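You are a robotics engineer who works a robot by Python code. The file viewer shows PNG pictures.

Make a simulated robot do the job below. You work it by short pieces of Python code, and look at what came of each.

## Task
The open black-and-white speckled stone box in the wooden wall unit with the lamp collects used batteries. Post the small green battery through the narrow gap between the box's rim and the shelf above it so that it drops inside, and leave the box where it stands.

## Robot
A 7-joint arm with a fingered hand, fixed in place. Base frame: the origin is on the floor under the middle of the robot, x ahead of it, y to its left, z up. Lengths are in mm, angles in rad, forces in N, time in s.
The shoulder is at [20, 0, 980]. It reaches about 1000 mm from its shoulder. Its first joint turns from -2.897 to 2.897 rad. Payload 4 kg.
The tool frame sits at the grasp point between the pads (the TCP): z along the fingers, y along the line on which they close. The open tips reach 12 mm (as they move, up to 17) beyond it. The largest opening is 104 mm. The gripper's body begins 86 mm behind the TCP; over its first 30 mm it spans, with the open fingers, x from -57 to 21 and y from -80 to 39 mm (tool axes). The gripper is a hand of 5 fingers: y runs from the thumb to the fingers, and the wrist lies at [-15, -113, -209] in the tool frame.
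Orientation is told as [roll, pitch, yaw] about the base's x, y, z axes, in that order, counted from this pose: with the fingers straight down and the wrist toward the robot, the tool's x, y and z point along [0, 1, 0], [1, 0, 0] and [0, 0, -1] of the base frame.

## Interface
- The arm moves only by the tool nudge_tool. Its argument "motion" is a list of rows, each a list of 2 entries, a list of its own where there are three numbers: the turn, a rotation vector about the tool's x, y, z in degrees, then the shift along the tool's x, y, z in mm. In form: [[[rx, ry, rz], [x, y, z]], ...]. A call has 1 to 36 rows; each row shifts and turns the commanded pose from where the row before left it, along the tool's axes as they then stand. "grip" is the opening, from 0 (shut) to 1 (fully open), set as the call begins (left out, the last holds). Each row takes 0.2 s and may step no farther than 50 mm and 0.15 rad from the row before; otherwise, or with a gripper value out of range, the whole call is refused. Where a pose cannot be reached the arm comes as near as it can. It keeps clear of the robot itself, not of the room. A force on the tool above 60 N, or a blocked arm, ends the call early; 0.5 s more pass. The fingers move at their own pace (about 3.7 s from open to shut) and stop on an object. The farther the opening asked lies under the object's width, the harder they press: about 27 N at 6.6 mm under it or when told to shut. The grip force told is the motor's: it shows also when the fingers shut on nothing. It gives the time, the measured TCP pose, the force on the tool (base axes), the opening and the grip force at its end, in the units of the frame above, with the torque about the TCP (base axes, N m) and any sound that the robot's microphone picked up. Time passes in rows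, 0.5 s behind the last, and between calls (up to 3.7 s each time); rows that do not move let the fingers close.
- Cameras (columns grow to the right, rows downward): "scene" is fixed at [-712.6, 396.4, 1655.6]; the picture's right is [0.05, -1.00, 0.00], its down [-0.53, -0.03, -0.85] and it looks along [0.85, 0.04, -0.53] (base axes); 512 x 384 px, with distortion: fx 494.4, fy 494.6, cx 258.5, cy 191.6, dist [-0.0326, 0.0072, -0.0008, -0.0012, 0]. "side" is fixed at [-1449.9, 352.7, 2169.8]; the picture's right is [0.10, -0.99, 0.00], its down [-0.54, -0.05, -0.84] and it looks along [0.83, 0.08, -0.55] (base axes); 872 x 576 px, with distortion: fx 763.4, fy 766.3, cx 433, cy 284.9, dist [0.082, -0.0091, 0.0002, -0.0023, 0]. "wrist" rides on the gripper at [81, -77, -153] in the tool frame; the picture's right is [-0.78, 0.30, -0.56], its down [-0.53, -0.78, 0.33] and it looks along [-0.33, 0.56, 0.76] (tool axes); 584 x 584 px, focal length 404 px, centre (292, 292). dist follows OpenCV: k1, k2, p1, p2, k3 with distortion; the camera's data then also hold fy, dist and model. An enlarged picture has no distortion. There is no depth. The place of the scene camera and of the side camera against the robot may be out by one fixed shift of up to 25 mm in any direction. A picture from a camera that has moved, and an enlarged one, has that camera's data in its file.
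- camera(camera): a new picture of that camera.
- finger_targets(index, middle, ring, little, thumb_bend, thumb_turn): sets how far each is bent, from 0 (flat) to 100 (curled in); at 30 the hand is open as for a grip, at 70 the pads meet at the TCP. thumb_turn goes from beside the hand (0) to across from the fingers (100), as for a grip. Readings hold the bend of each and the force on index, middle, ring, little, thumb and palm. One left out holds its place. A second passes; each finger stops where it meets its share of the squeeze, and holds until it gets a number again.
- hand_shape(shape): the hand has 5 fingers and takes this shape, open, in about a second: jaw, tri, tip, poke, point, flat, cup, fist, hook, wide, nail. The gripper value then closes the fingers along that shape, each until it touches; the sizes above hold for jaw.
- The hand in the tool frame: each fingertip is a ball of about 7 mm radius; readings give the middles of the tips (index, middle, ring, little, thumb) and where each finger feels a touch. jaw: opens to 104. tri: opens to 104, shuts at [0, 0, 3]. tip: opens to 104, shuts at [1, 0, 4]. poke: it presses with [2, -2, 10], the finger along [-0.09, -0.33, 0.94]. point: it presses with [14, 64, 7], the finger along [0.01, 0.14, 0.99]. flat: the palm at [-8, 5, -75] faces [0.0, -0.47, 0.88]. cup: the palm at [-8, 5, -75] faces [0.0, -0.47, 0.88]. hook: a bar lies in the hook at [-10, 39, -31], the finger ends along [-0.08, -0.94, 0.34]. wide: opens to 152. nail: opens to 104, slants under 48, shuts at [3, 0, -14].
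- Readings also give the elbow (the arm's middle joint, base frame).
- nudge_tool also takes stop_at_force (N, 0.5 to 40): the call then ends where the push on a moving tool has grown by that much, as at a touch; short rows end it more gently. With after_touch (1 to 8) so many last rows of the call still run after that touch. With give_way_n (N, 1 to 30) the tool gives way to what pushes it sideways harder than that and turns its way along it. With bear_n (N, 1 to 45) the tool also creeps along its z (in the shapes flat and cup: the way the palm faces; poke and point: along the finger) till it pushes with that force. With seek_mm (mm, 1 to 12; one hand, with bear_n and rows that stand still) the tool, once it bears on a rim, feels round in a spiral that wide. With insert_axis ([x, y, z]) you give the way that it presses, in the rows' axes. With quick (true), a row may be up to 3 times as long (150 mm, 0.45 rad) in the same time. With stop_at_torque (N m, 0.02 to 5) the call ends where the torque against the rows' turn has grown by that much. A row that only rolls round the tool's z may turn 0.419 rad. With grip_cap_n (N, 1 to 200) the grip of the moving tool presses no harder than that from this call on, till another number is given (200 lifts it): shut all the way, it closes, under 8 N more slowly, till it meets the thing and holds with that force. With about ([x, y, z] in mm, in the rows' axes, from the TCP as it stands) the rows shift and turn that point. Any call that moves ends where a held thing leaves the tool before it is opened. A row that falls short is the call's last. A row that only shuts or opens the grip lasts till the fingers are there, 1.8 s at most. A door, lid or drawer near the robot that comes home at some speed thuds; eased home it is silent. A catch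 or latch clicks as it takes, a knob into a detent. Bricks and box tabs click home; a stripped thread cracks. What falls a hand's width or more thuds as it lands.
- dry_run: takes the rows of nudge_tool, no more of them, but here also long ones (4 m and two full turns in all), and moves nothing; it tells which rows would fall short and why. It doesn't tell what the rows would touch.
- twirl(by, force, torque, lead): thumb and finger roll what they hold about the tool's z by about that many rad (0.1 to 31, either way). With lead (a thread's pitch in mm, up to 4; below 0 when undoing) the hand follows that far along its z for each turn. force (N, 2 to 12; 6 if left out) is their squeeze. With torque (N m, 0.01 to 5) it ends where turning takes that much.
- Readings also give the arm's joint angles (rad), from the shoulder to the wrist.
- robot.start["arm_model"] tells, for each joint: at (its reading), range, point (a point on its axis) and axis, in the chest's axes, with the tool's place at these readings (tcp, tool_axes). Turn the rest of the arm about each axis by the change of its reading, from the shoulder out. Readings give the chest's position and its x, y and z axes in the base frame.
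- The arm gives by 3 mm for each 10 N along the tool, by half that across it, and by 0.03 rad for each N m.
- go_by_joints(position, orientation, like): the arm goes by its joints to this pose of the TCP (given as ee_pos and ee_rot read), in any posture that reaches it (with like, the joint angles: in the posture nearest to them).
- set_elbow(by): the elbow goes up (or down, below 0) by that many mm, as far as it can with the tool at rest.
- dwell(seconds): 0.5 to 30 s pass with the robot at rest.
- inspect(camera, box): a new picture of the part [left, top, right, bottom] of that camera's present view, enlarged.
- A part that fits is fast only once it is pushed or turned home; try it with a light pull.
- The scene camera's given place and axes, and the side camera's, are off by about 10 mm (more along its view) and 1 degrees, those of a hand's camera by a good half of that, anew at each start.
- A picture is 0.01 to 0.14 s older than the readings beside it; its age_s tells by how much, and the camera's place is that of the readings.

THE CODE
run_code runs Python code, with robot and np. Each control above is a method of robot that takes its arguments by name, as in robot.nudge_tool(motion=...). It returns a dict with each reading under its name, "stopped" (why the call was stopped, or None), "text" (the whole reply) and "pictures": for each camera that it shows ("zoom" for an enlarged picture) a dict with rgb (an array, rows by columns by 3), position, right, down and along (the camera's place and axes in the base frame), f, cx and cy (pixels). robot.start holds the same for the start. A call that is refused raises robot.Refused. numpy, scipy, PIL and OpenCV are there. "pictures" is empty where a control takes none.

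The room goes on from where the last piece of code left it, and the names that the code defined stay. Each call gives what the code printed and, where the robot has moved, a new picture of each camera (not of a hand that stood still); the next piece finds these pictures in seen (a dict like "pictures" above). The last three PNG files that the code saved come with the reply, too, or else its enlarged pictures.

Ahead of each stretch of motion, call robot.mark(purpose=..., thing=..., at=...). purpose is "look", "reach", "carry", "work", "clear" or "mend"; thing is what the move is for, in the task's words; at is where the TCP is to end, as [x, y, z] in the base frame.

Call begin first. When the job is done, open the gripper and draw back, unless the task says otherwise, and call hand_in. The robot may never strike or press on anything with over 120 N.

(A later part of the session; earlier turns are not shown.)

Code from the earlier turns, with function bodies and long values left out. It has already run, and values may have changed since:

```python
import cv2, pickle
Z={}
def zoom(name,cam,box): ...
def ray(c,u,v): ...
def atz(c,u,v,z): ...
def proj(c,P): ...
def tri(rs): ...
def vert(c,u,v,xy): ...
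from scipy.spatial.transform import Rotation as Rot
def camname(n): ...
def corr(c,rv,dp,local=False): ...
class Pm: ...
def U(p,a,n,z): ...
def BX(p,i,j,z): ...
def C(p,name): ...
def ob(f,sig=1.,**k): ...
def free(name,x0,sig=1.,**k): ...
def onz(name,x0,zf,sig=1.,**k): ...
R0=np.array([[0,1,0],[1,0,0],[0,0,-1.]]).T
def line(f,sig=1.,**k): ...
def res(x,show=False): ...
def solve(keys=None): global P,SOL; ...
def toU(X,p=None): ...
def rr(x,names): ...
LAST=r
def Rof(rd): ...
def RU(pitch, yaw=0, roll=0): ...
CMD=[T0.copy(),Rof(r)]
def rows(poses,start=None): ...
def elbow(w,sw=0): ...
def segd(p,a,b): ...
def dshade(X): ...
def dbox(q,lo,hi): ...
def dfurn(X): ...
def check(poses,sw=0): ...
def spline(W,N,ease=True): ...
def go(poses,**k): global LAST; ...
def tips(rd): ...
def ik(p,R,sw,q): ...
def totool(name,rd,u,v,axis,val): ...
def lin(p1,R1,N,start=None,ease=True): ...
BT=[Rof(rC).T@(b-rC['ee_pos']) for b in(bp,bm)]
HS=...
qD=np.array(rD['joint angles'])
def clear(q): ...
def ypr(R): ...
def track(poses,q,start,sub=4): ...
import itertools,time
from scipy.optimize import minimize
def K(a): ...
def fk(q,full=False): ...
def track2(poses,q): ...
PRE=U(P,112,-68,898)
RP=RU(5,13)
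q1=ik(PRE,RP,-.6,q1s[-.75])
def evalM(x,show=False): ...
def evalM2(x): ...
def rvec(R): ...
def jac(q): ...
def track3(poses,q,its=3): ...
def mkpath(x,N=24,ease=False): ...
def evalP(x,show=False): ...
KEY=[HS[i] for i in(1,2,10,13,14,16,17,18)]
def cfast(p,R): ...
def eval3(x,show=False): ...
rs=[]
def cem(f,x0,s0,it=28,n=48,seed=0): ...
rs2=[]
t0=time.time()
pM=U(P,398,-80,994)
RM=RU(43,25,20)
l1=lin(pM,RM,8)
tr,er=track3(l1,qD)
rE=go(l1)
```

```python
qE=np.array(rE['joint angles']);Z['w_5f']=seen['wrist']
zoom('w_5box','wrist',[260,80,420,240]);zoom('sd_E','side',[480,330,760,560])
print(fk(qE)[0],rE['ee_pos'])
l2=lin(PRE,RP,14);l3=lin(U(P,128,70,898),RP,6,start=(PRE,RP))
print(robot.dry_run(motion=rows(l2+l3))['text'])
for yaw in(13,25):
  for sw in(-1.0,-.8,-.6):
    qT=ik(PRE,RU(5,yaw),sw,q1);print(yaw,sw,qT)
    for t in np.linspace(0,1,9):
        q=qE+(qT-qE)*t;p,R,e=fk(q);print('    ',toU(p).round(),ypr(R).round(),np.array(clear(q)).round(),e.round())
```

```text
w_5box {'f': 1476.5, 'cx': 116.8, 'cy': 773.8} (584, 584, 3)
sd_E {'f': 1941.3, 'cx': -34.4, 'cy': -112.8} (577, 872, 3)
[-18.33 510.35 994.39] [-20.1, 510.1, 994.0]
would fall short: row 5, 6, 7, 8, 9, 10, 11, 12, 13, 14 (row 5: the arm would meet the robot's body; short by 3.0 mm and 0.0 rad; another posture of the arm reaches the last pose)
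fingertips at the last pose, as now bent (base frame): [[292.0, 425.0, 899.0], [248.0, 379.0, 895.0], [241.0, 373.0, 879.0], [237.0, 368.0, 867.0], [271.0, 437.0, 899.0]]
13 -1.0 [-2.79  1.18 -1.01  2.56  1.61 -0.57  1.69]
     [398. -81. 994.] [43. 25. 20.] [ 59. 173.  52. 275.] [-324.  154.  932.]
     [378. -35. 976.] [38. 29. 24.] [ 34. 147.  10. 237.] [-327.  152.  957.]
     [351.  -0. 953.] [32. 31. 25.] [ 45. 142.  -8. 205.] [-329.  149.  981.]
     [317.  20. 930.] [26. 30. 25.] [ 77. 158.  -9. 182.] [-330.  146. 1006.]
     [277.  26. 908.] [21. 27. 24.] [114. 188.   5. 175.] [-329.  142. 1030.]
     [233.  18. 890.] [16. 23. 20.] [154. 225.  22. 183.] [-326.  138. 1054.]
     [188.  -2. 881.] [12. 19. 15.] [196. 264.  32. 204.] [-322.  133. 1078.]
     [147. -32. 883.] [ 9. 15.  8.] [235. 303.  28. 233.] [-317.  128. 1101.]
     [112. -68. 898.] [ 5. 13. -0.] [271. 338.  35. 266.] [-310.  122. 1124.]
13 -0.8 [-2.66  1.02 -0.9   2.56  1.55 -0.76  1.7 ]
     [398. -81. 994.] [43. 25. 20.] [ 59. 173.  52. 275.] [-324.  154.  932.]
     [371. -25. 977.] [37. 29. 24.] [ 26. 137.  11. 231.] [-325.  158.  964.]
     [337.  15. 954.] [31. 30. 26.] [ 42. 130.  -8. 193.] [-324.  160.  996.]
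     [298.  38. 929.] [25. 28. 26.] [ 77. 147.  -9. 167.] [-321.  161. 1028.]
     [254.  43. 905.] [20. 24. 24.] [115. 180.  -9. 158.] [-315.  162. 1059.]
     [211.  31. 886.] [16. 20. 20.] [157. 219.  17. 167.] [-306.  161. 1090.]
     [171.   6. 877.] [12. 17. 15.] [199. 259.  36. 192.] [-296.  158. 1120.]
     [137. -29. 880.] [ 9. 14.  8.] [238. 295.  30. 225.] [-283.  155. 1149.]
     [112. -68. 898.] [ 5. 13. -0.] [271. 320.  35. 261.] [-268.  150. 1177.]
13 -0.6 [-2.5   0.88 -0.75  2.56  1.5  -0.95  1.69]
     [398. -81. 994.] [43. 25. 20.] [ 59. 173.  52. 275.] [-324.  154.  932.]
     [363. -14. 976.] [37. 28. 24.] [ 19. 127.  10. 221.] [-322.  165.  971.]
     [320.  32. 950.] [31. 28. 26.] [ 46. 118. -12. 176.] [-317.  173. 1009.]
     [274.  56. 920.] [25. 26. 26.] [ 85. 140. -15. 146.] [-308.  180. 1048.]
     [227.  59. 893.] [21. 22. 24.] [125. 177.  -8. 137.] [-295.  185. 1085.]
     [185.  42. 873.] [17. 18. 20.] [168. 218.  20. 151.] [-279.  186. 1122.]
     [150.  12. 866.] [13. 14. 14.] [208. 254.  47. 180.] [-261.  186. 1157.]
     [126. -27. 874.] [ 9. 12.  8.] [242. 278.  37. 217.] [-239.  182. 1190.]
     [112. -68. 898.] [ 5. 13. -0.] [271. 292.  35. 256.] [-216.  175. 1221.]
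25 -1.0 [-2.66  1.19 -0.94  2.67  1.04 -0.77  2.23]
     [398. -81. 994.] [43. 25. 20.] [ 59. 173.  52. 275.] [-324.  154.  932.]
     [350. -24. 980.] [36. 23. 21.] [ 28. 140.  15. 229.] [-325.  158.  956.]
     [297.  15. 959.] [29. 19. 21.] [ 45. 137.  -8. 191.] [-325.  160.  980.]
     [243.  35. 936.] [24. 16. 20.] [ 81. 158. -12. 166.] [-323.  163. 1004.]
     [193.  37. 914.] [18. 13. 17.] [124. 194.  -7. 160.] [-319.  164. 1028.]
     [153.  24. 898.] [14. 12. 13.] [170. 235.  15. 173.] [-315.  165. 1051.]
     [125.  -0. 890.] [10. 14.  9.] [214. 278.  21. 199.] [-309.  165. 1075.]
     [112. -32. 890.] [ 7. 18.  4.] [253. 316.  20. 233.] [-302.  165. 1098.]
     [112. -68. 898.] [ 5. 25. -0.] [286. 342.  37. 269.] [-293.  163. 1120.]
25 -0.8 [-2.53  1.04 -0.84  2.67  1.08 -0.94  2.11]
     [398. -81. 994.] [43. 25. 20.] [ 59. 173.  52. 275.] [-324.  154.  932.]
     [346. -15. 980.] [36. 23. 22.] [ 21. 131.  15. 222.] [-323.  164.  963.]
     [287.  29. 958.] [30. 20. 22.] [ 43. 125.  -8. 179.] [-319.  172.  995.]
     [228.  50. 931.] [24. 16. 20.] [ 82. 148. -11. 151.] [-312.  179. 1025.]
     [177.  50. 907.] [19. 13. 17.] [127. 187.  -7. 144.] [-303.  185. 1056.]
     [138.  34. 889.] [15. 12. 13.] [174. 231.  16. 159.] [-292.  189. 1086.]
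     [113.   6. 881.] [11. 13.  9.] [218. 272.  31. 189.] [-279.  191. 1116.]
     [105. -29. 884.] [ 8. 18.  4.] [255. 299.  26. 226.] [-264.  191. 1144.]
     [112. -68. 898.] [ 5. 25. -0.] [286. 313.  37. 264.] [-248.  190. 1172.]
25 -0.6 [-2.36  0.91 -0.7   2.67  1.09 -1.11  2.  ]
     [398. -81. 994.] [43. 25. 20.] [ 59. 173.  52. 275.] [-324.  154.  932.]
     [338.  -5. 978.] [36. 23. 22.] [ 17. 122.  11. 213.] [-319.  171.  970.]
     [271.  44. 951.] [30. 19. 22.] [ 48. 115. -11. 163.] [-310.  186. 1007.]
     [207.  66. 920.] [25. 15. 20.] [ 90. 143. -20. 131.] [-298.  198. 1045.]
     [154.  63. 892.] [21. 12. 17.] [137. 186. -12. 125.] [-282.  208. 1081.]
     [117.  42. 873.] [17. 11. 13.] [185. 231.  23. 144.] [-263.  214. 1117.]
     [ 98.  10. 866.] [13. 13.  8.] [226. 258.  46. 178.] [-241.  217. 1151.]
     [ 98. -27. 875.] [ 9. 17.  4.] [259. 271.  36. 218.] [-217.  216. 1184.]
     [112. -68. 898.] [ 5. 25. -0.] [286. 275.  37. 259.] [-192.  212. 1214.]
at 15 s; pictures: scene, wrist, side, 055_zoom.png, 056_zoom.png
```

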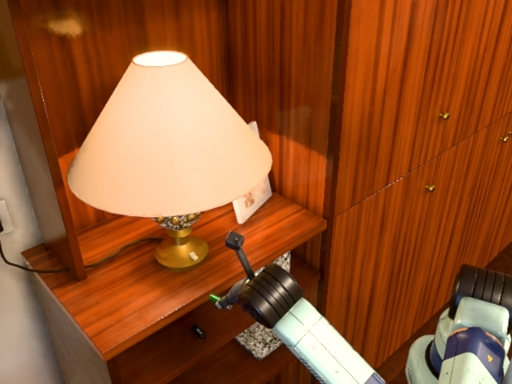

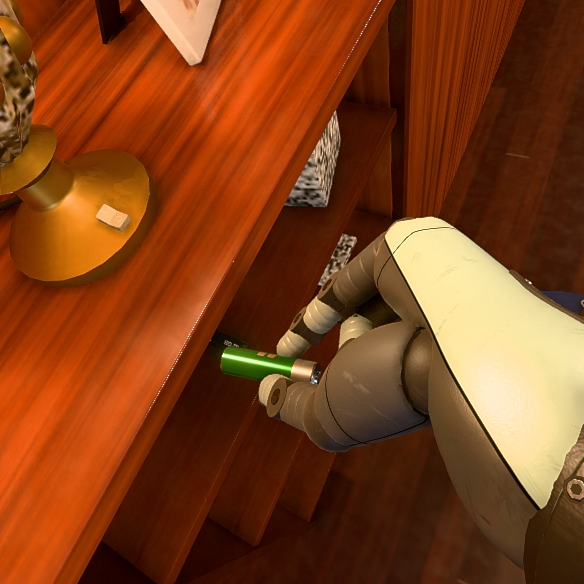

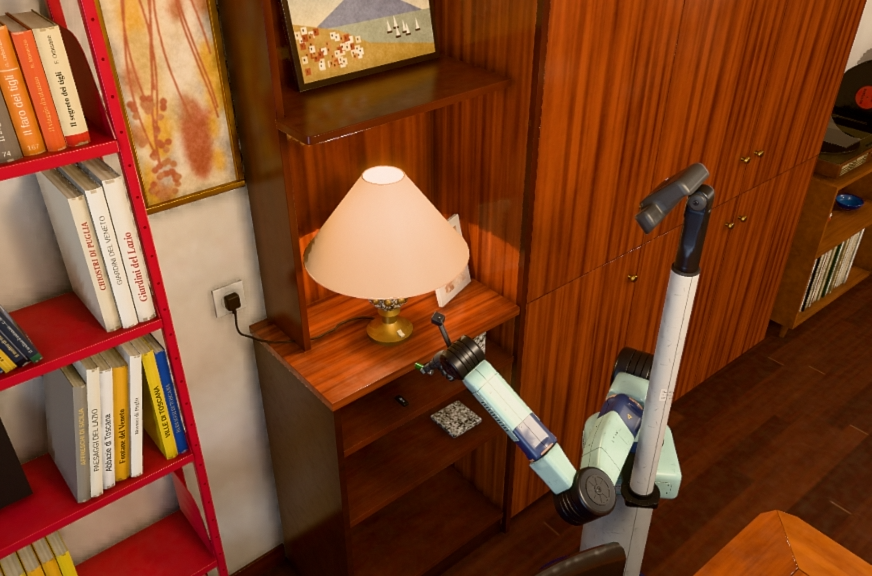

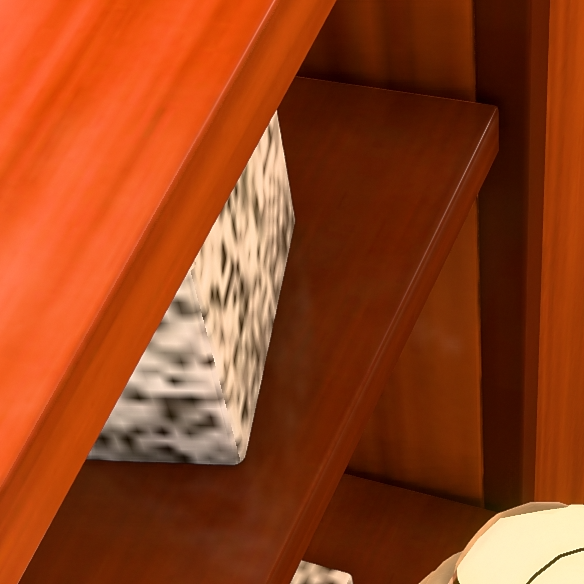

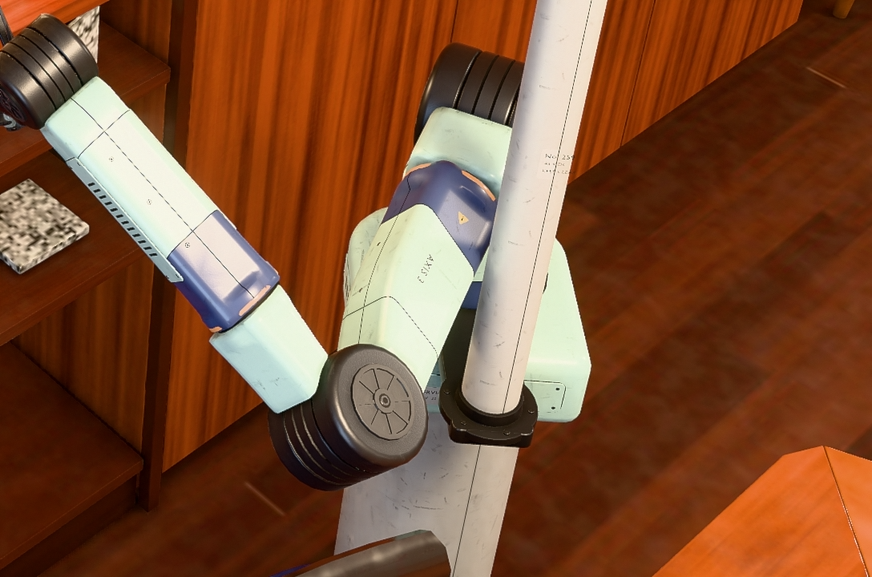

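```python
zoom('sd_base2','side',[520,330,760,576])
g=lambda im:cv2.cvtColor(im,cv2.COLOR_RGB2GRAY).astype(np.float32)
print('chair shift px',cv2.phaseCorrelate(g(Z['sd_base']['rgb'])[485:577,200:430],g(Z['sd_base2']['rgb'])[485:577,200:430]))
for z in(750,850,950): print([atz(C(P,'sd_base'),u,v,z).round() for u,v in[(382,498),(270,530),(195,575)]])
def leg(qa,qb,n=10): return [qa+(qb-qa)*t for t in np.linspace(0,1,n+1)[1:]]
def evalJ(x,show=False):
    V=[qE]+[v/100 for v in x.reshape(-1,7)];Q=[qE];sink=0
    for a,b in zip(V,V[1:]):
        l=leg(a,b);Q+=l;zs=[fk(q)[0][2] for q in [a]+l];sink=max(sink,min(zs[0],zs[-1])-min(zs))
    F_=[fk(q) for q in Q];l2=[f[:2] for f in F_]
    l3=lin(PRE,RP,3,start=l2[-1],ease=False);t3,e3=track3(l3,V[-1]);ps=l2+l3;Q=np.vstack([Q,t3])
    L=sum(np.linalg.norm(ps[i+1][0]-ps[i][0]) for i in range(len(ps)-1));A=np.degrees(sum(np.linalg.norm(rvec(ps[i+1][1].T@ps[i][1])) for i in range(len(ps)-1)))
    c2=np.array([cfast(*p) for p in l2[1:]]);c3=np.array([cfast(*p) for p in l3])
    pen=30*np.maximum(0,32-c2).sum()+20*np.maximum(0,25-c3).sum()+2000*np.maximum(0,-2.722-Q[:,0]).sum()+3000*e3.sum()+1500*max(0,Q[-1,5]+.85)+1500*max(0,V[-1][5]+.6)+1000*np.maximum(0,Q[:,3]-2.57).sum()+10*max(0,sink-30)+5*max(0,930-min(f[2][2] for f in F_))
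    if show:
        for q in Q:
            p,R,e=fk(q);print(toU(p).round(),ypr(R).round(),q,np.array(clear(q)).round(),e.round())
        print(L,A,pen,sink)
    return L+2*A+40*np.linalg.norm(np.diff(Q,axis=0),axis=1).sum()+pen
t0=time.time()
b1=cem(evalJ,q1*100,[10,15,15,8,30,15,30],it=60);print(b1,time.time()-t0);evalJ(b1[1],True)
qV=ik(U(P,280,-40,885),RU(22,38,25),-1.1,(qE+q1)/2)
b2=cem(evalJ,np.r_[qV,q1]*100,[6,12,12,8,25,15,25]*2,it=50);print(b2,time.time()-t0);evalJ(b2[1],True)
```

```text
sd_base2 {'f': 1819.1, 'cx': -51.9, 'cy': -105.7} (577, 872, 3)
chair shift px ((0.01555011657754335, 0.003716683326395298), 0.9924984180265003)
[array([-279.,   57.,  750.]), array([-326.,  164.,  750.]), array([-382.,  234.,  750.])]
[array([-361.,   77.,  850.]), array([-405.,  177.,  850.]), array([-457.,  242.,  850.])]
[array([-443.,   98.,  950.]), array([-484.,  190.,  950.]), array([-532.,  250.,  950.])]
(np.float64(3461.9125719147105), array([-272.22,  110.45,  -62.28,  256.73,  152.84,  -91.6 ,  170.06])) 16.065173387527466
[398. -81. 994.] [43. 25. 20.] [-2.72  1.7  -2.19  1.73  1.11  1.54  1.84] [ 59. 173.  52. 275.] [-324.  154.  932.]
[379. -34. 969.] [39. 28. 22.] [-2.72  1.64 -2.03  1.81  1.15  1.3   1.83] [ 36. 146.   2. 232.] [-326.  155.  955.]
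[356.   0. 939.] [35. 30. 23.] [-2.72  1.58 -1.87  1.9   1.2   1.05  1.81] [ 54. 142.  -8. 196.] [-327.  155.  977.]
[329.  22. 907.] [32. 29. 23.] [-2.72  1.52 -1.72  1.98  1.24  0.81  1.8 ] [ 90. 158.   5. 170.] [-326.  155. 1000.]
[300.  30. 876.] [28. 28. 22.] [-2.72  1.46 -1.56  2.06  1.28  0.56  1.78] [128. 188.  14. 159.] [-325.  154. 1022.]
[270.  25. 849.] [25. 26. 19.] [-2.72  1.4  -1.4   2.15  1.32  0.31  1.77] [165. 225.  41. 165.] [-322.  153. 1044.]
[241.   9. 829.] [22. 24. 15.] [-2.72  1.34 -1.25  2.23  1.36  0.07  1.76] [202. 263.  35. 184.] [-318.  151. 1066.]
[214. -15. 817.] [20. 23. 10.] [-2.72  1.28 -1.09  2.32  1.4  -0.18  1.74] [237. 301.  32. 213.] [-313.  148. 1088.]
[193. -45. 816.] [17. 22.  4.] [-2.72  1.22 -0.94  2.4   1.45 -0.42  1.73] [270. 333.  44. 246.] [-306.  146. 1110.]
[178. -78. 826.] [15. 23. -3.] [-2.72  1.16 -0.78  2.48  1.49 -0.67  1.71] [298. 357.  70. 281.] [-299.  142. 1130.]
[ 171. -112.  846.] [ 12.  26. -10.] [-2.72  1.1  -0.62  2.57  1.53 -0.92  1.7 ] [323. 372. 105. 313.] [-290.  138. 1151.]
[151. -98. 864.] [10. 22. -7.] [-2.68  1.06 -0.69  2.57  1.53 -0.9   1.71] [306. 352.  81. 296.] [-277.  148. 1165.]
[132. -83. 881.] [ 7. 17. -3.] [-2.63  1.01 -0.76  2.57  1.53 -0.87  1.71] [288. 331.  57. 278.] [-261.  156. 1182.]
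[112. -68. 898.] [ 5. 13.  0.] [-2.59  0.95 -0.83  2.56  1.52 -0.85  1.69] [271. 308.  35. 259.] [-244.  162. 1200.]
520.1976253634764 71.51941903203277 2661.947537700432 29.994311879924453
(np.float64(780.3740568064771), array([-272.06,  145.29, -187.23,  204.2 ,  112.82,  141.77,  158.74,
       -263.74,   31.44,  -93.79,  254.08,  145.71,  -74.88,  117.97])) 37.8998076915741
[398. -81. 994.] [43. 25. 20.] [-2.72  1.7  -2.19  1.73  1.11  1.54  1.84] [ 59. 173.  52. 275.] [-324.  154.  932.]
[386. -77. 986.] [45. 26. 22.] [-2.72  1.67 -2.16  1.76  1.11  1.53  1.81] [ 48. 162.  44. 267.] [-325.  154.  942.]
[373. -74. 977.] [46. 27. 25.] [-2.72  1.65 -2.12  1.79  1.12  1.52  1.79] [ 40. 152.  37. 259.] [-326.  155.  951.]
[360. -72. 967.] [48. 29. 27.] [-2.72  1.62 -2.09  1.82  1.12  1.51  1.76] [ 34. 144.  33. 251.] [-326.  155.  960.]
[348. -71. 957.] [49. 31. 30.] [-2.72  1.6  -2.06  1.85  1.12  1.49  1.74] [ 33. 137.  32. 243.] [-327.  155.  969.]
[336. -71. 946.] [51. 33. 32.] [-2.72  1.57 -2.03  1.89  1.12  1.48  1.71] [ 36. 131.  32. 236.] [-327.  155.  979.]
[325. -72. 935.] [52. 35. 35.] [-2.72  1.55 -2.    1.92  1.12  1.47  1.69] [ 44. 127.  35. 229.] [-327.  155.  988.]
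[313. -74. 923.] [54. 37. 38.] [-2.72  1.53 -1.97  1.95  1.12  1.46  1.66] [ 53. 125.  42. 222.] [-326.  155.  997.]
[303. -77. 912.] [55. 40. 42.] [-2.72  1.5  -1.94  1.98  1.12  1.44  1.64] [ 64. 124.  52. 215.] [-326.  155. 1006.]
[292. -81. 900.] [56. 42. 45.] [-2.72  1.48 -1.9   2.01  1.13  1.43  1.61] [ 76. 125.  64. 209.] [-325.  155. 1015.]
[282. -87. 887.] [57. 45. 49.] [-2.72  1.45 -1.87  2.04  1.13  1.42  1.59] [ 89. 127.  78. 203.] [-324.  154. 1025.]
[273. -61. 879.] [52. 46. 48.] [-2.71  1.34 -1.78  2.09  1.16  1.2   1.55] [ 95. 127.  67. 191.] [-316.  154. 1067.]
[264. -42. 871.] [47. 46. 46.] [-2.7   1.23 -1.69  2.14  1.19  0.98  1.51] [105. 134.  55. 182.] [-304.  152. 1109.]
[256. -30. 864.] [43. 45. 43.] [-2.7   1.11 -1.59  2.19  1.23  0.77  1.47] [116. 145.  48. 177.] [-287.  147. 1148.]
[248. -23. 860.] [39. 43. 41.] [-2.69  1.   -1.5   2.24  1.26  0.55  1.42] [127. 159.  49. 177.] [-267.  140. 1186.]
[239. -22. 858.] [35. 41. 38.] [-2.68  0.88 -1.41  2.29  1.29  0.33  1.38] [137. 175.  53. 182.] [-243.  131. 1221.]
[230. -25. 859.] [32. 39. 34.] [-2.67  0.77 -1.31  2.34  1.33  0.12  1.34] [148. 191.  59. 191.] [-216.  120. 1253.]
[220. -32. 865.] [29. 36. 30.] [-2.66  0.66 -1.22  2.39  1.36 -0.1   1.3 ] [158. 207.  59. 205.] [-186.  107. 1281.]
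[209. -43. 876.] [26. 33. 26.] [-2.65  0.54 -1.12  2.44  1.39 -0.32  1.26] [168. 222.  47. 221.] [-153.   92. 1306.]
[197. -56. 891.] [24. 30. 22.] [-2.65  0.43 -1.03  2.49  1.42 -0.53  1.22] [180. 238.  36. 239.] [-119.   75. 1326.]
[183. -70. 912.] [21. 27. 18.] [-2.64  0.31 -0.94  2.54  1.46 -0.75  1.18] [192. 253.  33. 258.] [ -83.   57. 1341.]
[159. -69. 907.] [16. 22. 11.] [-2.61  0.5  -0.9   2.57  1.43 -0.81  1.38] [218. 271.  33. 259.] [-138.   92. 1313.]
[136. -69. 903.] [11. 17.  5.] [-2.57  0.7  -0.84  2.58  1.45 -0.86  1.55] [244. 285.  34. 259.] [-187.  132. 1270.]
[112. -68. 898.] [ 5. 13.  0.] [-2.53  0.9  -0.77  2.56  1.51 -0.93  1.69] [271. 297.  35. 256.] [-224.  172. 1216.]
415.76864075125314 96.39927491368482 6.404409524816689 29.819707231469806
at 15 s; pictures: 059_zoom.png
```

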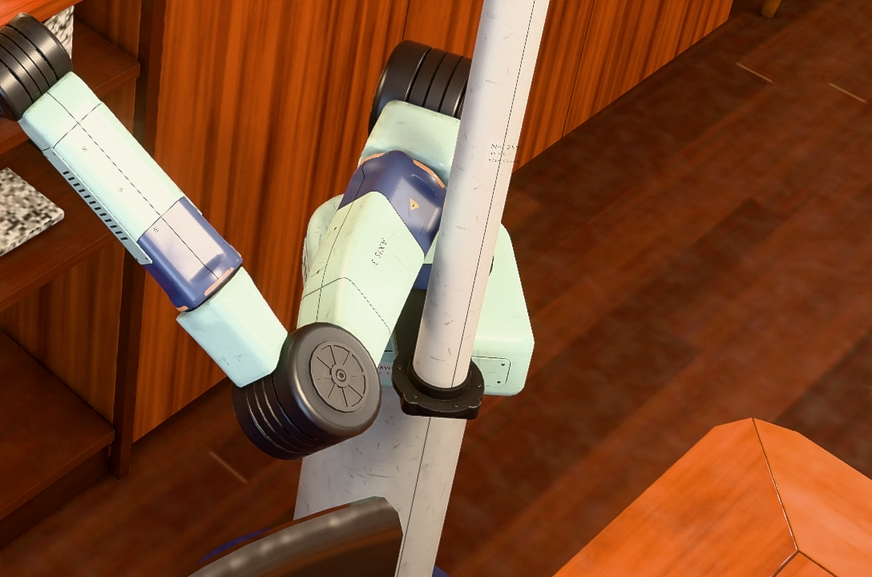

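```python
QT={sw:ik(PRE,RP,sw,q1) for sw in(-.8,-.7,-.6,-.45)}
t0=time.time();bb=[]
for sw in(-.8,-.6):
    f=lambda v:evalJ(np.r_[v,QT[sw]*100])+3000*max(0,-2.70-v[0]/100)
    b=cem(f,b2[1][:7],[5,15,15,10,25,25,25],it=40);print(sw,b,time.time()-t0);bb.append(b);evalJ(np.r_[b[1],QT[sw]*100],True)
```

```text
-0.8 (np.float64(847.3642221094124), array([-269.94,  170.26, -196.26,  219.86,  130.21,  144.55,  143.99])) 16.593745231628418
[398. -81. 994.] [43. 25. 20.] [-2.72  1.7  -2.19  1.73  1.11  1.54  1.84] [ 59. 173.  52. 275.] [-324.  154.  932.]
[383. -77. 982.] [45. 26. 21.] [-2.72  1.7  -2.16  1.78  1.13  1.53  1.8 ] [ 51. 165.  42. 265.] [-324.  155.  932.]
[367. -74. 969.] [46. 27. 23.] [-2.72  1.7  -2.14  1.82  1.15  1.52  1.76] [ 46. 158.  35. 255.] [-323.  155.  932.]
[351. -72. 957.] [47. 28. 25.] [-2.71  1.7  -2.12  1.87  1.17  1.51  1.72] [ 44. 153.  33. 246.] [-323.  156.  932.]
[335. -71. 944.] [48. 30. 27.] [-2.71  1.7  -2.1   1.92  1.19  1.5   1.68] [ 48. 149.  32. 237.] [-323.  157.  931.]
[318. -71. 932.] [50. 31. 29.] [-2.71  1.7  -2.07  1.96  1.21  1.49  1.64] [ 55. 148.  34. 229.] [-322.  158.  931.]
[302. -71. 920.] [50. 32. 30.] [-2.71  1.7  -2.05  2.01  1.23  1.48  1.6 ] [ 64. 149.  39. 222.] [-322.  158.  931.]
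[285. -73. 908.] [51. 33. 32.] [-2.71  1.7  -2.03  2.06  1.25  1.47  1.56] [ 74. 151.  48. 216.] [-322.  159.  931.]
[268. -75. 896.] [52. 34. 34.] [-2.7   1.7  -2.01  2.1   1.26  1.47  1.52] [ 86. 155.  59. 211.] [-321.  160.  931.]
[252. -79. 885.] [53. 36. 36.] [-2.7   1.7  -1.98  2.15  1.28  1.46  1.48] [ 98. 161.  70. 207.] [-321.  161.  930.]
[235. -83. 874.] [53. 37. 37.] [-2.7   1.7  -1.96  2.2   1.3   1.45  1.44] [110. 168.  82. 204.] [-320.  161.  930.]
[211. -55. 865.] [49. 31. 32.] [-2.7   1.63 -1.86  2.24  1.33  1.22  1.47] [121. 174.  73. 189.] [-322.  164.  956.]
[189. -35. 857.] [44. 26. 28.] [-2.69  1.57 -1.75  2.27  1.35  1.    1.49] [135. 186.  62. 179.] [-322.  165.  981.]
[167. -21. 850.] [40. 21. 24.] [-2.69  1.5  -1.64  2.31  1.38  0.78  1.52] [152. 202.  59. 174.] [-321.  166. 1007.]
[148. -13. 846.] [35. 17. 21.] [-2.68  1.43 -1.54  2.34  1.4   0.56  1.54] [169. 220.  58. 175.] [-318.  166. 1033.]
[132. -12. 844.] [30. 14. 17.] [-2.68  1.36 -1.43  2.38  1.43  0.34  1.57] [188. 240.  56. 181.] [-313.  165. 1058.]
[119. -15. 846.] [25. 12. 14.] [-2.68  1.3  -1.32  2.42  1.45  0.12  1.59] [205. 259.  58. 192.] [-307.  164. 1083.]
[110. -23. 852.] [20. 11. 10.] [-2.67  1.23 -1.22  2.45  1.47 -0.1   1.62] [223. 279.  65. 206.] [-299.  162. 1108.]
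[106. -35. 863.] [15. 10.  7.] [-2.67  1.16 -1.11  2.49  1.5  -0.32  1.65] [240. 297.  51. 223.] [-290.  158. 1132.]
[107. -50. 878.] [10. 11.  3.] [-2.67  1.09 -1.    2.53  1.52 -0.54  1.67] [256. 310.  37. 242.] [-280.  154. 1155.]
[112. -68. 898.] [ 5. 13. -0.] [-2.66  1.02 -0.9   2.56  1.55 -0.76  1.7 ] [271. 320.  35. 261.] [-268.  150. 1177.]
[112. -68. 898.] [ 5. 13. -0.] [-2.66  1.02 -0.9   2.56  1.55 -0.76  1.7 ] [271. 320.  35. 261.] [-268.  150. 1177.]
[112. -68. 898.] [ 5. 13. -0.] [-2.66  1.02 -0.9   2.56  1.55 -0.76  1.7 ] [271. 320.  35. 261.] [-268.  150. 1177.]
[112. -68. 898.] [ 5. 13.  0.] [-2.66  1.02 -0.9   2.56  1.55 -0.76  1.7 ] [271. 320.  35. 261.] [-268.  150. 1177.]
430.51844263058564 75.09295766494108 135.3074975440515 29.907806881809165
-0.6 (np.float64(786.1363468401885), array([-269.93,  170.22, -189.73,  222.89,  131.14,  142.97,  144.52])) 33.03408145904541
[398. -81. 994.] [43. 25. 20.] [-2.72  1.7  -2.19  1.73  1.11  1.54  1.84] [ 59. 173.  52. 275.] [-324.  154.  932.]
[382. -77. 979.] [45. 26. 22.] [-2.72  1.7  -2.16  1.78  1.13  1.53  1.8 ] [ 51. 164.  40. 263.] [-324.  155.  932.]
[364. -73. 964.] [46. 27. 24.] [-2.72  1.7  -2.13  1.83  1.15  1.52  1.76] [ 46. 156.  34. 251.] [-323.  155.  932.]
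[347. -71. 948.] [48. 28. 26.] [-2.71  1.7  -2.1   1.88  1.17  1.51  1.72] [ 47. 151.  32. 240.] [-323.  156.  932.]
[329. -70. 933.] [49. 29. 28.] [-2.71  1.7  -2.07  1.93  1.19  1.5   1.68] [ 54. 149.  32. 230.] [-323.  157.  932.]
[311. -70. 919.] [51. 31. 30.] [-2.71  1.7  -2.04  1.98  1.21  1.49  1.64] [ 64. 149.  39. 221.] [-322.  158.  931.]
[293. -71. 904.] [52. 32. 32.] [-2.71  1.7  -2.01  2.03  1.23  1.48  1.6 ] [ 77. 151.  50. 212.] [-322.  158.  931.]
[274. -74. 890.] [53. 33. 34.] [-2.71  1.7  -1.98  2.08  1.25  1.46  1.56] [ 90. 155.  63. 206.] [-322.  159.  931.]
[256. -78. 876.] [54. 34. 36.] [-2.7   1.7  -1.96  2.13  1.27  1.45  1.52] [104. 161.  77. 200.] [-321.  160.  931.]
[237. -83. 862.] [55. 35. 38.] [-2.7   1.7  -1.93  2.18  1.29  1.44  1.48] [119. 169.  81. 196.] [-321.  161.  930.]
[219. -89. 849.] [56. 36. 39.] [-2.7   1.7  -1.9   2.23  1.31  1.43  1.45] [134. 178.  75. 194.] [-320.  161.  930.]
[190. -59. 840.] [51. 29. 33.] [-2.68  1.62 -1.78  2.26  1.33  1.19  1.47] [146. 185.  51. 177.] [-320.  169.  961.]
[162. -38. 831.] [47. 23. 28.] [-2.66  1.54 -1.67  2.3   1.35  0.95  1.49] [161. 197.  38. 167.] [-317.  176.  992.]
[138. -24. 824.] [42. 18. 24.] [-2.64  1.46 -1.55  2.33  1.37  0.72  1.52] [178. 213.  33. 163.] [-311.  182. 1023.]
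[118. -17. 820.] [38. 14. 19.] [-2.62  1.37 -1.44  2.36  1.39  0.48  1.54] [195. 231.  32. 166.] [-303.  186. 1054.]
[103. -16. 819.] [33. 11. 16.] [-2.6   1.29 -1.32  2.4   1.41  0.24  1.57] [211. 250.  33. 174.] [-293.  188. 1084.]
[ 94. -20. 824.] [28.  9. 12.] [-2.58  1.21 -1.21  2.43  1.42  0.    1.59] [225. 268.  40. 186.] [-281.  189. 1114.]
[ 90. -27. 834.] [23.  8.  9.] [-2.56  1.13 -1.09  2.46  1.44 -0.24  1.61] [238. 279.  52. 201.] [-267.  188. 1142.]
[ 92. -38. 849.] [17.  9.  6.] [-2.54  1.05 -0.98  2.5   1.46 -0.48  1.64] [250. 285.  64. 218.] [-252.  186. 1170.]
[100. -51. 871.] [11. 10.  3.] [-2.52  0.97 -0.86  2.53  1.48 -0.71  1.66] [261. 289.  45. 237.] [-234.  182. 1196.]
[112. -68. 898.] [ 5. 13. -0.] [-2.5   0.88 -0.75  2.56  1.5  -0.95  1.69] [271. 292.  35. 256.] [-216.  175. 1221.]
[112. -68. 898.] [ 5. 13. -0.] [-2.5   0.88 -0.75  2.56  1.5  -0.95  1.69] [271. 292.  35. 256.] [-216.  175. 1221.]
[112. -68. 898.] [ 5. 13. -0.] [-2.5   0.88 -0.75  2.56  1.5  -0.95  1.69] [271. 292.  35. 256.] [-216.  175. 1221.]
[112. -68. 898.] [ 5. 13.  0.] [-2.5   0.88 -0.75  2.56  1.5  -0.95  1.69] [271. 292.  35. 256.] [-216.  175. 1221.]
480.87185287293164 80.4422862944233 2.40564176160094 30.095289513612897
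at 15 s; pictures: none, as the robot has not moved
```

```python
pV=U(P,240,-88,872);RV=RU(55,40,41)
for sw in(-1.0,-1.3,-1.5,-1.6,-1.7,-1.8,-2.0):
    qV=ik(pV,RV,sw,bb[0][1]/100)
    l=leg(qE,qV,16);l_=leg(qV,QT[-.8],16)
    print(sw,qV,np.array([clear(q) for q in l]).min(0).round(),np.array([clear(q) for q in l_]).min(0).round(),round(min(fk(q)[0][2] for q in l_)),fk(qV)[2].round())
def rpy(R): return [float(v) for v in Rot.from_matrix(R@R0.T).as_euler('xyz')]
print(rpy(RM),rE['ee_rot'],rpy(RV),rpy(RP))
```

```text
-1.0 [-2.85  0.94 -1.59  2.19  0.69  0.83  1.87] [ 15. 117.  10. 217.] [120. 160.  35. 205.] 835 [-273.   89. 1204.]
-1.3 [-2.82  1.2  -1.72  2.19  0.96  1.03  1.65] [ 25. 129.  19. 214.] [120. 164.  35. 195.] 835 [-317.  111. 1116.]
-1.5 [-2.79  1.38 -1.8   2.19  1.1   1.18  1.55] [ 33. 136.  26. 210.] [119. 165.  35. 187.] 835 [-330.  129. 1052.]
-1.6 [-2.77  1.46 -1.84  2.19  1.16  1.26  1.51] [ 36. 139.  28. 208.] [119. 166.  35. 183.] 836 [-332.  139. 1020.]
-1.7 [-2.74  1.55 -1.89  2.19  1.21  1.34  1.47] [ 39. 142.  31. 206.] [118. 166.  35. 179.] 837 [-330.  148.  988.]
-1.8 [-2.71  1.63 -1.93  2.19  1.27  1.43  1.44] [ 42. 144.  33. 204.] [117. 166.  35. 174.] 839 [-325.  158.  956.]
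-2.0 [-2.64  1.8  -2.04  2.19  1.36  1.6   1.4 ] [ 46. 147.  36. 199.] [114. 165.  34. 166.] 844 [-305.  178.  895.]
[0.7892318723700963, 0.25282247148115156, -0.5864239263966143] [0.788, 0.249, -0.589] [0.4861503255745093, 0.38579950852409794, -0.7001012789754001] [1.4835298641951802, 0.0, -0.5525540773661196]
at 15 s; pictures: none, as the robot has not moved
```

```python
def goj(p,R,like):
    global LAST
    r=robot.go_by_joints(position=[float(v) for v in p],orientation=rpy(R),like=[float(v) for v in like]);LAST=r;print(r['text'])
    CMD[:]=[p.copy(),R.copy()] if r['stopped'] is None else [np.array(r['ee_pos'],float),Rof(r)]
    print('unit frame',toU(r['ee_pos']),ypr(Rof(r)),'dq',np.array(r['joint angles'])-like);return r
qV=ik(pV,RV,-1.8,bb[0][1]/100)
robot.mark(purpose='carry',thing='small green battery',at=[float(v) for v in PRE])
try:
    rF=goj(pV,RV,qV)
    zoom('w_6','wrist',[180,270,360,450])
except robot.Refused as e: print('refused',e)
```

```text
clock: 16.3
ee_pos: [89.5, 393.1, 871.8]
ee_rot: [0.483, 0.386, -0.698]
ft_force: [-0.7, 0.2, -0.5]
moment: [0.0, -0.04, -0.01]
opening: 8.7
finger_force: 5.6
shape: tip
bend: [67.0, 100.0, 100.0, 100.0, 66.0, 100.0]
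finger forces: [5.9, 0.0, 0.1, 0.0, 6.1, 0.0]
fingertips: [[2.2, 10.1, 4.3], [-7.8, -1.9, -59.3], [-25.5, -4.3, -66.0], [-37.3, -5.6, -70.5], [-0.3, -12.6, 3.2]]
touch: [[1.0, 5.8, 4.8], -, -, -, [-0.2, -7.8, 4.4]]
joint angles: [-2.71, 1.627, -1.93, 2.187, 1.264, 1.426, 1.436]
elbow: [-323.5, 160.4, 961.2]
chest position: [1.1, 0.6, 979.6]
chest axes: [[1.0, 0.0, 0.0], [0.0, 1.0, 0.0], [0.0, 0.0, 1.0]]
unit frame [239.38 -88.9  871.8 ] [55.13 40.34 41.19] dq [ 0.   -0.01  0.    0.   -0.   -0.   -0.01]
w_6 {'f': 1312.5, 'cx': 363.4, 'cy': 71.4} (584, 584, 3)
at 16 s; pictures: scene, wrist, side, 061_zoom.png
```

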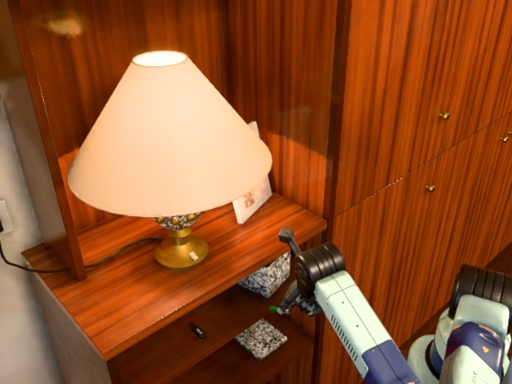

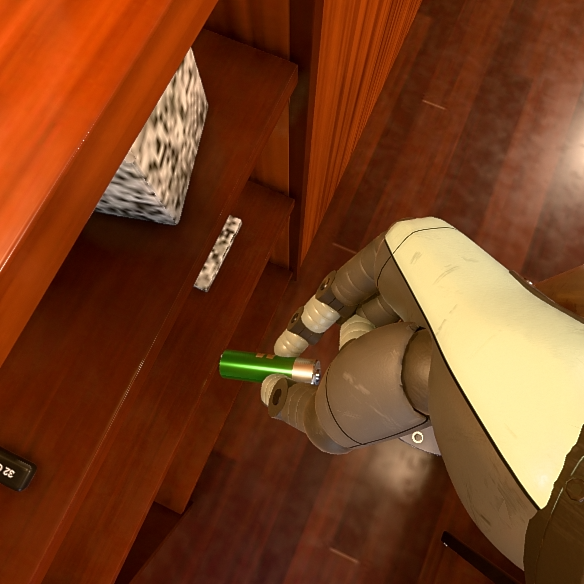

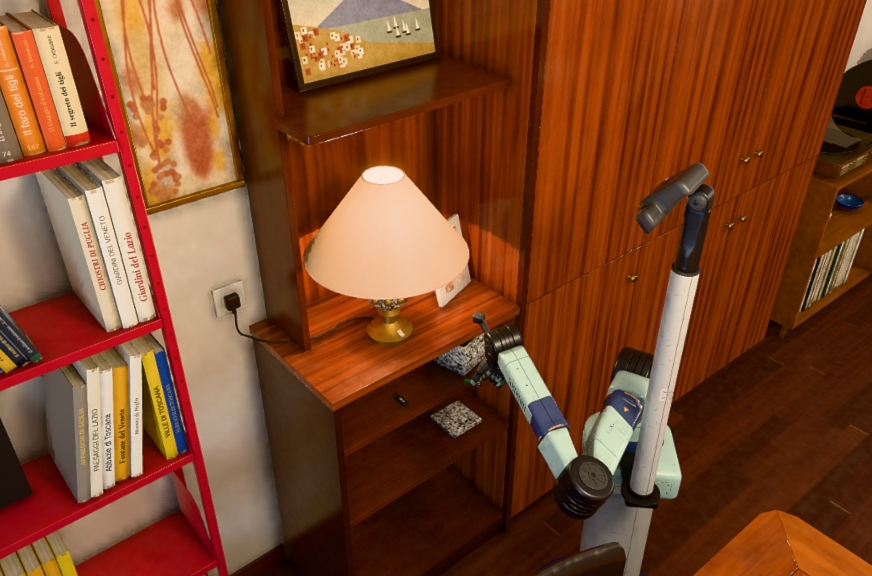

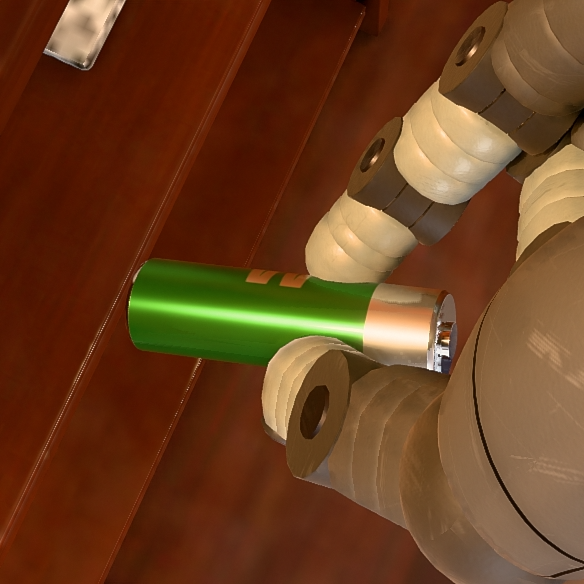

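```python
Z['w_6f']=seen['wrist'];qF=np.array(rF['joint angles'])
zoom('w_6box','wrist',[80,10,310,240])
print(proj(C(P,'w_6box'),[BX(P,0,0,P['z1']),BX(P,1,0,P['z1']),U(P,P['a1'],P['n1'],P['z1'])]))
print(proj(C(P,'w_5box'),[BX(P,0,0,P['z1']),BX(P,1,0,P['z1']),U(P,P['a1'],P['n1'],P['z1'])]))
def toB(X):
    o=BX(P,0,0,0);e1=(BX(P,1,0,0)-o)/P['bw'];e2=(BX(P,0,1,0)-o)/P['bd'];d=np.array(X,float)-o
    return np.stack([d@e1,d@e2,d[...,2]],-1)
def dstone(X): return dbox(toB(X),[0,0,P['z1']],[P['bw'],P['bd'],P['z1']+P['bh']])
for pre,rp,sw in[(PRE,RP,-.8),(U(P,112,-75,896),RU(5,10),-.75)]:
    qT=ik(pre,rp,sw,q1);print(qT)
    for q in leg(qF,qT,12):
        p,R,e=fk(q);print(toU(p).round(),ypr(R).round(),np.array(clear(q)).round(),round(min(dstone(p+R@np.array(c,float))-r_ for c,r_ in HS)))
```

```text
w_6box {'f': 1027.2, 'cx': 538.3, 'cy': 716.0} (584, 584, 3)
[[232.91 542.32]
 [315.96 236.44]
 [547.84 133.57]]
[[236.66 459.17]
 [291.43 213.85]
 [497.59 100.45]]
[-2.66  1.02 -0.9   2.56  1.55 -0.76  1.7 ]
[221. -65. 863.] [51. 35. 36.] [120. 168.  74. 191.] 83
[203. -46. 854.] [48. 30. 32.] [132. 178.  62. 182.] 56
[186. -32. 848.] [44. 26. 28.] [145. 191.  56. 176.] 33
[170. -22. 842.] [40. 22. 25.] [159. 206.  53. 174.] 17
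[155. -16. 839.] [36. 19. 21.] [173. 222.  52. 177.] 13
[141. -15. 838.] [32. 16. 18.] [188. 238.  51. 182.] 15
[130. -17. 840.] [27. 14. 15.] [202. 255.  54. 191.] 20
[121. -22. 846.] [23. 12. 12.] [216. 271.  60. 203.] 27
[114. -30. 854.] [19. 12.  9.] [231. 287.  62. 216.] 37
[110. -40. 866.] [14. 11.  6.] [245. 301.  48. 230.] 49
[110. -53. 880.] [10. 12.  3.] [258. 312.  37. 245.] 65
[112. -68. 898.] [ 5. 13. -0.] [271. 320.  35. 261.] 86
[-2.67  0.99 -0.86  2.54  1.68 -0.8   1.59]
[225. -64. 862.] [51. 36. 37.] [120. 167.  73. 190.] 85
[210. -44. 854.] [47. 32. 33.] [132. 177.  61. 181.] 60
[196. -29. 846.] [43. 28. 29.] [145. 190.  55. 175.] 38
[182. -19. 840.] [39. 25. 26.] [159. 205.  51. 173.] 20
[168. -13. 837.] [35. 22. 23.] [173. 221.  48. 176.] 8
[155. -12. 835.] [31. 19. 20.] [188. 238.  48. 182.] 9
[143. -15. 837.] [27. 16. 16.] [202. 255.  50. 191.] 15
[133. -21. 842.] [23. 14. 13.] [217. 272.  57. 203.] 24
[124. -31. 850.] [18. 12. 10.] [231. 288.  65. 217.] 36
[118. -43. 862.] [14. 11.  7.] [246. 300.  52. 232.] 50
[114. -58. 877.] [10. 10.  3.] [259. 311.  42. 248.] 68
[112. -75. 896.] [ 5. 10. -0.] [272. 319.  42. 264.] 92
at 16 s; pictures: 063_zoom.png
```

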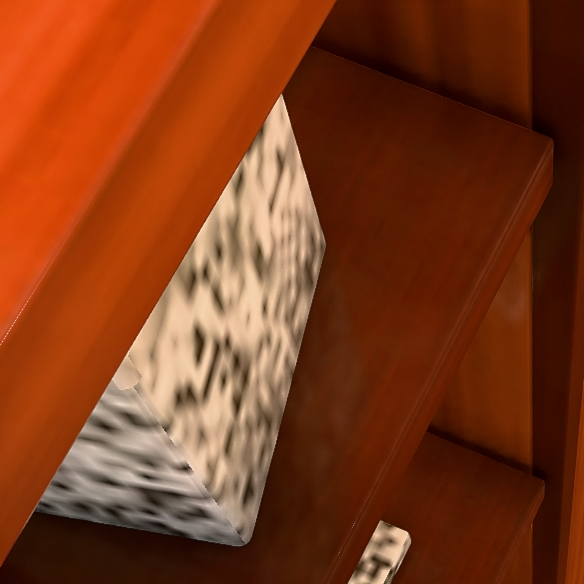

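```python
ob(lambda p:BX(p,0,0,p['z1']),2,w_6box=(247,546),w_5box=(242,465))
ob(lambda p:BX(p,1,0,p['z1']),2,w_6box=(326,243),w_5box=(295,218))
ob(lambda p:BX(p,0,0,p['z1']+p['bh']),3,w_6box=(134,391))
ob(lambda p:U(p,p['a1'],p['n1'],p['z1']),2,w_6box=(553,139),w_5box=(498,106))
line(lambda p:(U(p,0,0,p['zt']-p['th']),U(p,600,0,p['zt']-p['th'])),2,w_6box=[(336,0),(281,93),(36,513)],w_5box=[(336,0),(276,110),(88,459)])
line(lambda p:(U(p,0,0,p['zt']),U(p,600,0,p['zt'])),2,w_6box=[(10,330)],w_5f=[(148,414),(200,318),(378,3)])
line(lambda p:(BX(p,0,0,p['z1']),BX(p,0,1,p['z1'])),2,w_6box=[(36,513)],w_5box=[(88,459)])
solve(['wristr','wristp','O','yaw','zt','th','z1','n1','box','byaw','bw','bd','bh'])
print([toU(BX(P,i,j,P['z1']+P['bh'])) for i,j in[(0,0),(1,0),(.5,0),(.5,.5)]])
ENT=U(P,105,-45,896);RENT=RU(5,13)
def evalK(x,show=False):
    qT=x/100;Q=[qF]+leg(qF,qT,14);F_=[fk(q) for q in Q];l2=[f[:2] for f in F_];zs=[p[0][2] for p in l2];sink=min(zs[0],zs[-1])-min(zs)
    l3=lin(ENT,RENT,3,start=l2[-1],ease=False);t3,e3=track3(l3,qT);ps=l2+l3;Q=np.vstack([Q,t3])
    L=sum(np.linalg.norm(ps[i+1][0]-ps[i][0]) for i in range(len(ps)-1));A=np.degrees(sum(np.linalg.norm(rvec(ps[i+1][1].T@ps[i][1])) for i in range(len(ps)-1)))
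    c2=np.array([min(cfast(p,R)[0],dstone(p+R@BT[1])-8) for p,R in l2[1:]])
    pen=30*np.maximum(0,30-c2).sum()+3000*np.maximum(0,-2.711-Q[:,0]).sum()+3000*max(0,-2.66-qT[0])+3000*e3.sum()+1500*max(0,Q[-1,5]+.8)+1500*max(0,qT[5]+.7)+1000*np.maximum(0,Q[:,3]-2.58).sum()+10*max(0,sink-36)
    if show:
        for q in Q:
            p,R,e=fk(q);print(toU(p).round(),ypr(R).round(),q,np.array(clear(q)).round(),round(min(dstone(p+R@np.array(c,float))-r_ for c,r_ in HS)),e.round())
        print(L,A,pen,sink)
    return L+2*A+60*np.linalg.norm(np.diff(Q,axis=0),axis=1).sum()+pen
b3=cem(evalK,QT[-.8]*100,[6,20,15,6,25,15,25],it=45);print(b3);evalK(b3[1],True)
```

```text
sd_low [712. 449.] [-2.46  1.53]
sc_box [247. 167.] [1.07 2.34]
w_1bat [378. 430.] [ 1.06 -2.44]
w_1bat [269. 333.] [ 2.14 -0.04]
w_1bat [218.5 323. ] [ 3.85 -0.17]
w_2 [368. 341.] [-2.29  0.33]
w_6box [134. 391.] [-1.65 -2.67]
cost 70.46671965723087
wristr [ 0.62  0.06 -0.06] +- [0.1 0.1 0.1]
wristp [  4.07   0.11 -10.05] +- [0.5 0.5 0.9]
O [320.35 285.63] +- [0.9 0.8]
yaw 135.01 +- 0.1
zt 954.27 +- 0.8
th 24.01 +- 0.6
z1 774.99 +- 1.2
n1 8.95 +- 0.6
box [172.77  35.34] +- [1.  0.7]
byaw 13.72 +- 0.3
bw 108.27 +- 0.9
bd 108.37 +- 1.6
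bh 95.16 +- 1.5
[array([172.77,  35.34, 870.15]), array([ 67.58,  61.02, 870.15]), array([120.18,  48.18, 870.15]), array([133.03, 100.82, 870.15])]
(np.float64(564.9605643982519), array([-266.  ,   54.93,  -93.7 ,  249.43,  161.25,  -70.07,  119.73]))
[239. -87. 872.] [55. 41. 41.] [-2.71  1.63 -1.93  2.19  1.26  1.43  1.44] [110. 161.  88. 202.] 112 [-325.  159.  959.]
[231. -68. 867.] [52. 40. 40.] [-2.71  1.55 -1.86  2.21  1.29  1.27  1.42] [114. 161.  79. 193.] 93 [-325.  160.  988.]
[224. -52. 862.] [49. 39. 38.] [-2.7   1.47 -1.79  2.23  1.31  1.12  1.4 ] [120. 164.  69. 185.] 77 [-322.  161. 1017.]
[218. -39. 857.] [46. 38. 36.] [-2.7   1.4  -1.72  2.25  1.34  0.97  1.38] [127. 169.  61. 180.] 63 [-318.  160. 1046.]
[212. -30. 852.] [44. 37. 34.] [-2.7   1.32 -1.65  2.27  1.36  0.82  1.37] [135. 176.  57. 176.] 53 [-312.  159. 1075.]
[207. -23. 848.] [41. 36. 33.] [-2.69  1.24 -1.58  2.3   1.39  0.67  1.35] [143. 185.  56. 175.] 44 [-304.  156. 1103.]
[202. -19. 845.] [39. 34. 31.] [-2.69  1.17 -1.5   2.32  1.41  0.51  1.33] [151. 193.  57. 176.] 38 [-294.  153. 1130.]
[198. -18. 844.] [36. 32. 28.] [-2.69  1.09 -1.43  2.34  1.44  0.36  1.32] [159. 203.  56. 180.] 34 [-282.  148. 1156.]
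[194. -19. 844.] [34. 31. 26.] [-2.68  1.01 -1.36  2.36  1.46  0.21  1.3 ] [167. 212.  57. 185.] 31 [-269.  143. 1182.]
[191. -23. 846.] [32. 29. 24.] [-2.68  0.93 -1.29  2.38  1.49  0.06  1.28] [174. 222.  60. 193.] 30 [-253.  137. 1206.]
[188. -28. 850.] [30. 27. 22.] [-2.67  0.86 -1.22  2.41  1.51 -0.09  1.27] [180. 231.  66. 202.] 32 [-237.  129. 1229.]
[185. -35. 857.] [27. 25. 19.] [-2.67  0.78 -1.15  2.43  1.54 -0.25  1.25] [186. 239.  65. 213.] 36 [-218.  121. 1250.]
[182. -44. 866.] [25. 24. 17.] [-2.67  0.7  -1.08  2.45  1.56 -0.4   1.23] [192. 247.  56. 224.] 42 [-199.  112. 1270.]
[179. -54. 878.] [23. 22. 15.] [-2.66  0.63 -1.01  2.47  1.59 -0.55  1.21] [198. 254.  46. 237.] 52 [-178.  102. 1288.]
[176. -64. 893.] [21. 21. 12.] [-2.66  0.55 -0.94  2.49  1.61 -0.7   1.2 ] [204. 261.  38. 250.] 67 [-156.   92. 1304.]
[152. -58. 894.] [16. 18.  8.] [-2.63  0.69 -0.93  2.52  1.52 -0.73  1.39] [223. 275.  31. 247.] 63 [-191.  118. 1273.]
[129. -51. 895.] [10. 15.  4.] [-2.58  0.84 -0.9   2.54  1.46 -0.77  1.58] [242. 286.  24. 243.] 66 [-220.  150. 1234.]
[105. -45. 896.] [ 5. 13.  0.] [-2.52  0.99 -0.86  2.54  1.43 -0.82  1.75] [262. 293.  18. 236.] 68 [-239.  185. 1188.]
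234.13714759972916 63.01691024979085 0.5765864143920888 27.920583318206354
at 16 s; pictures: none, as the robot has not moved
```

```python
qT=b3[1]/100;pT,RT,_=fk(qT)
robot.mark(purpose='carry',thing='small green battery',at=[float(v) for v in pT])
try:
    rG=goj(pT,RT,qT)
    zoom('w_7','wrist',[180,270,360,450])
except robot.Refused as e: print('refused',e)
```

```text
refused it found no way there; nothing moved
at 16 s; pictures: scene, wrist, side
```

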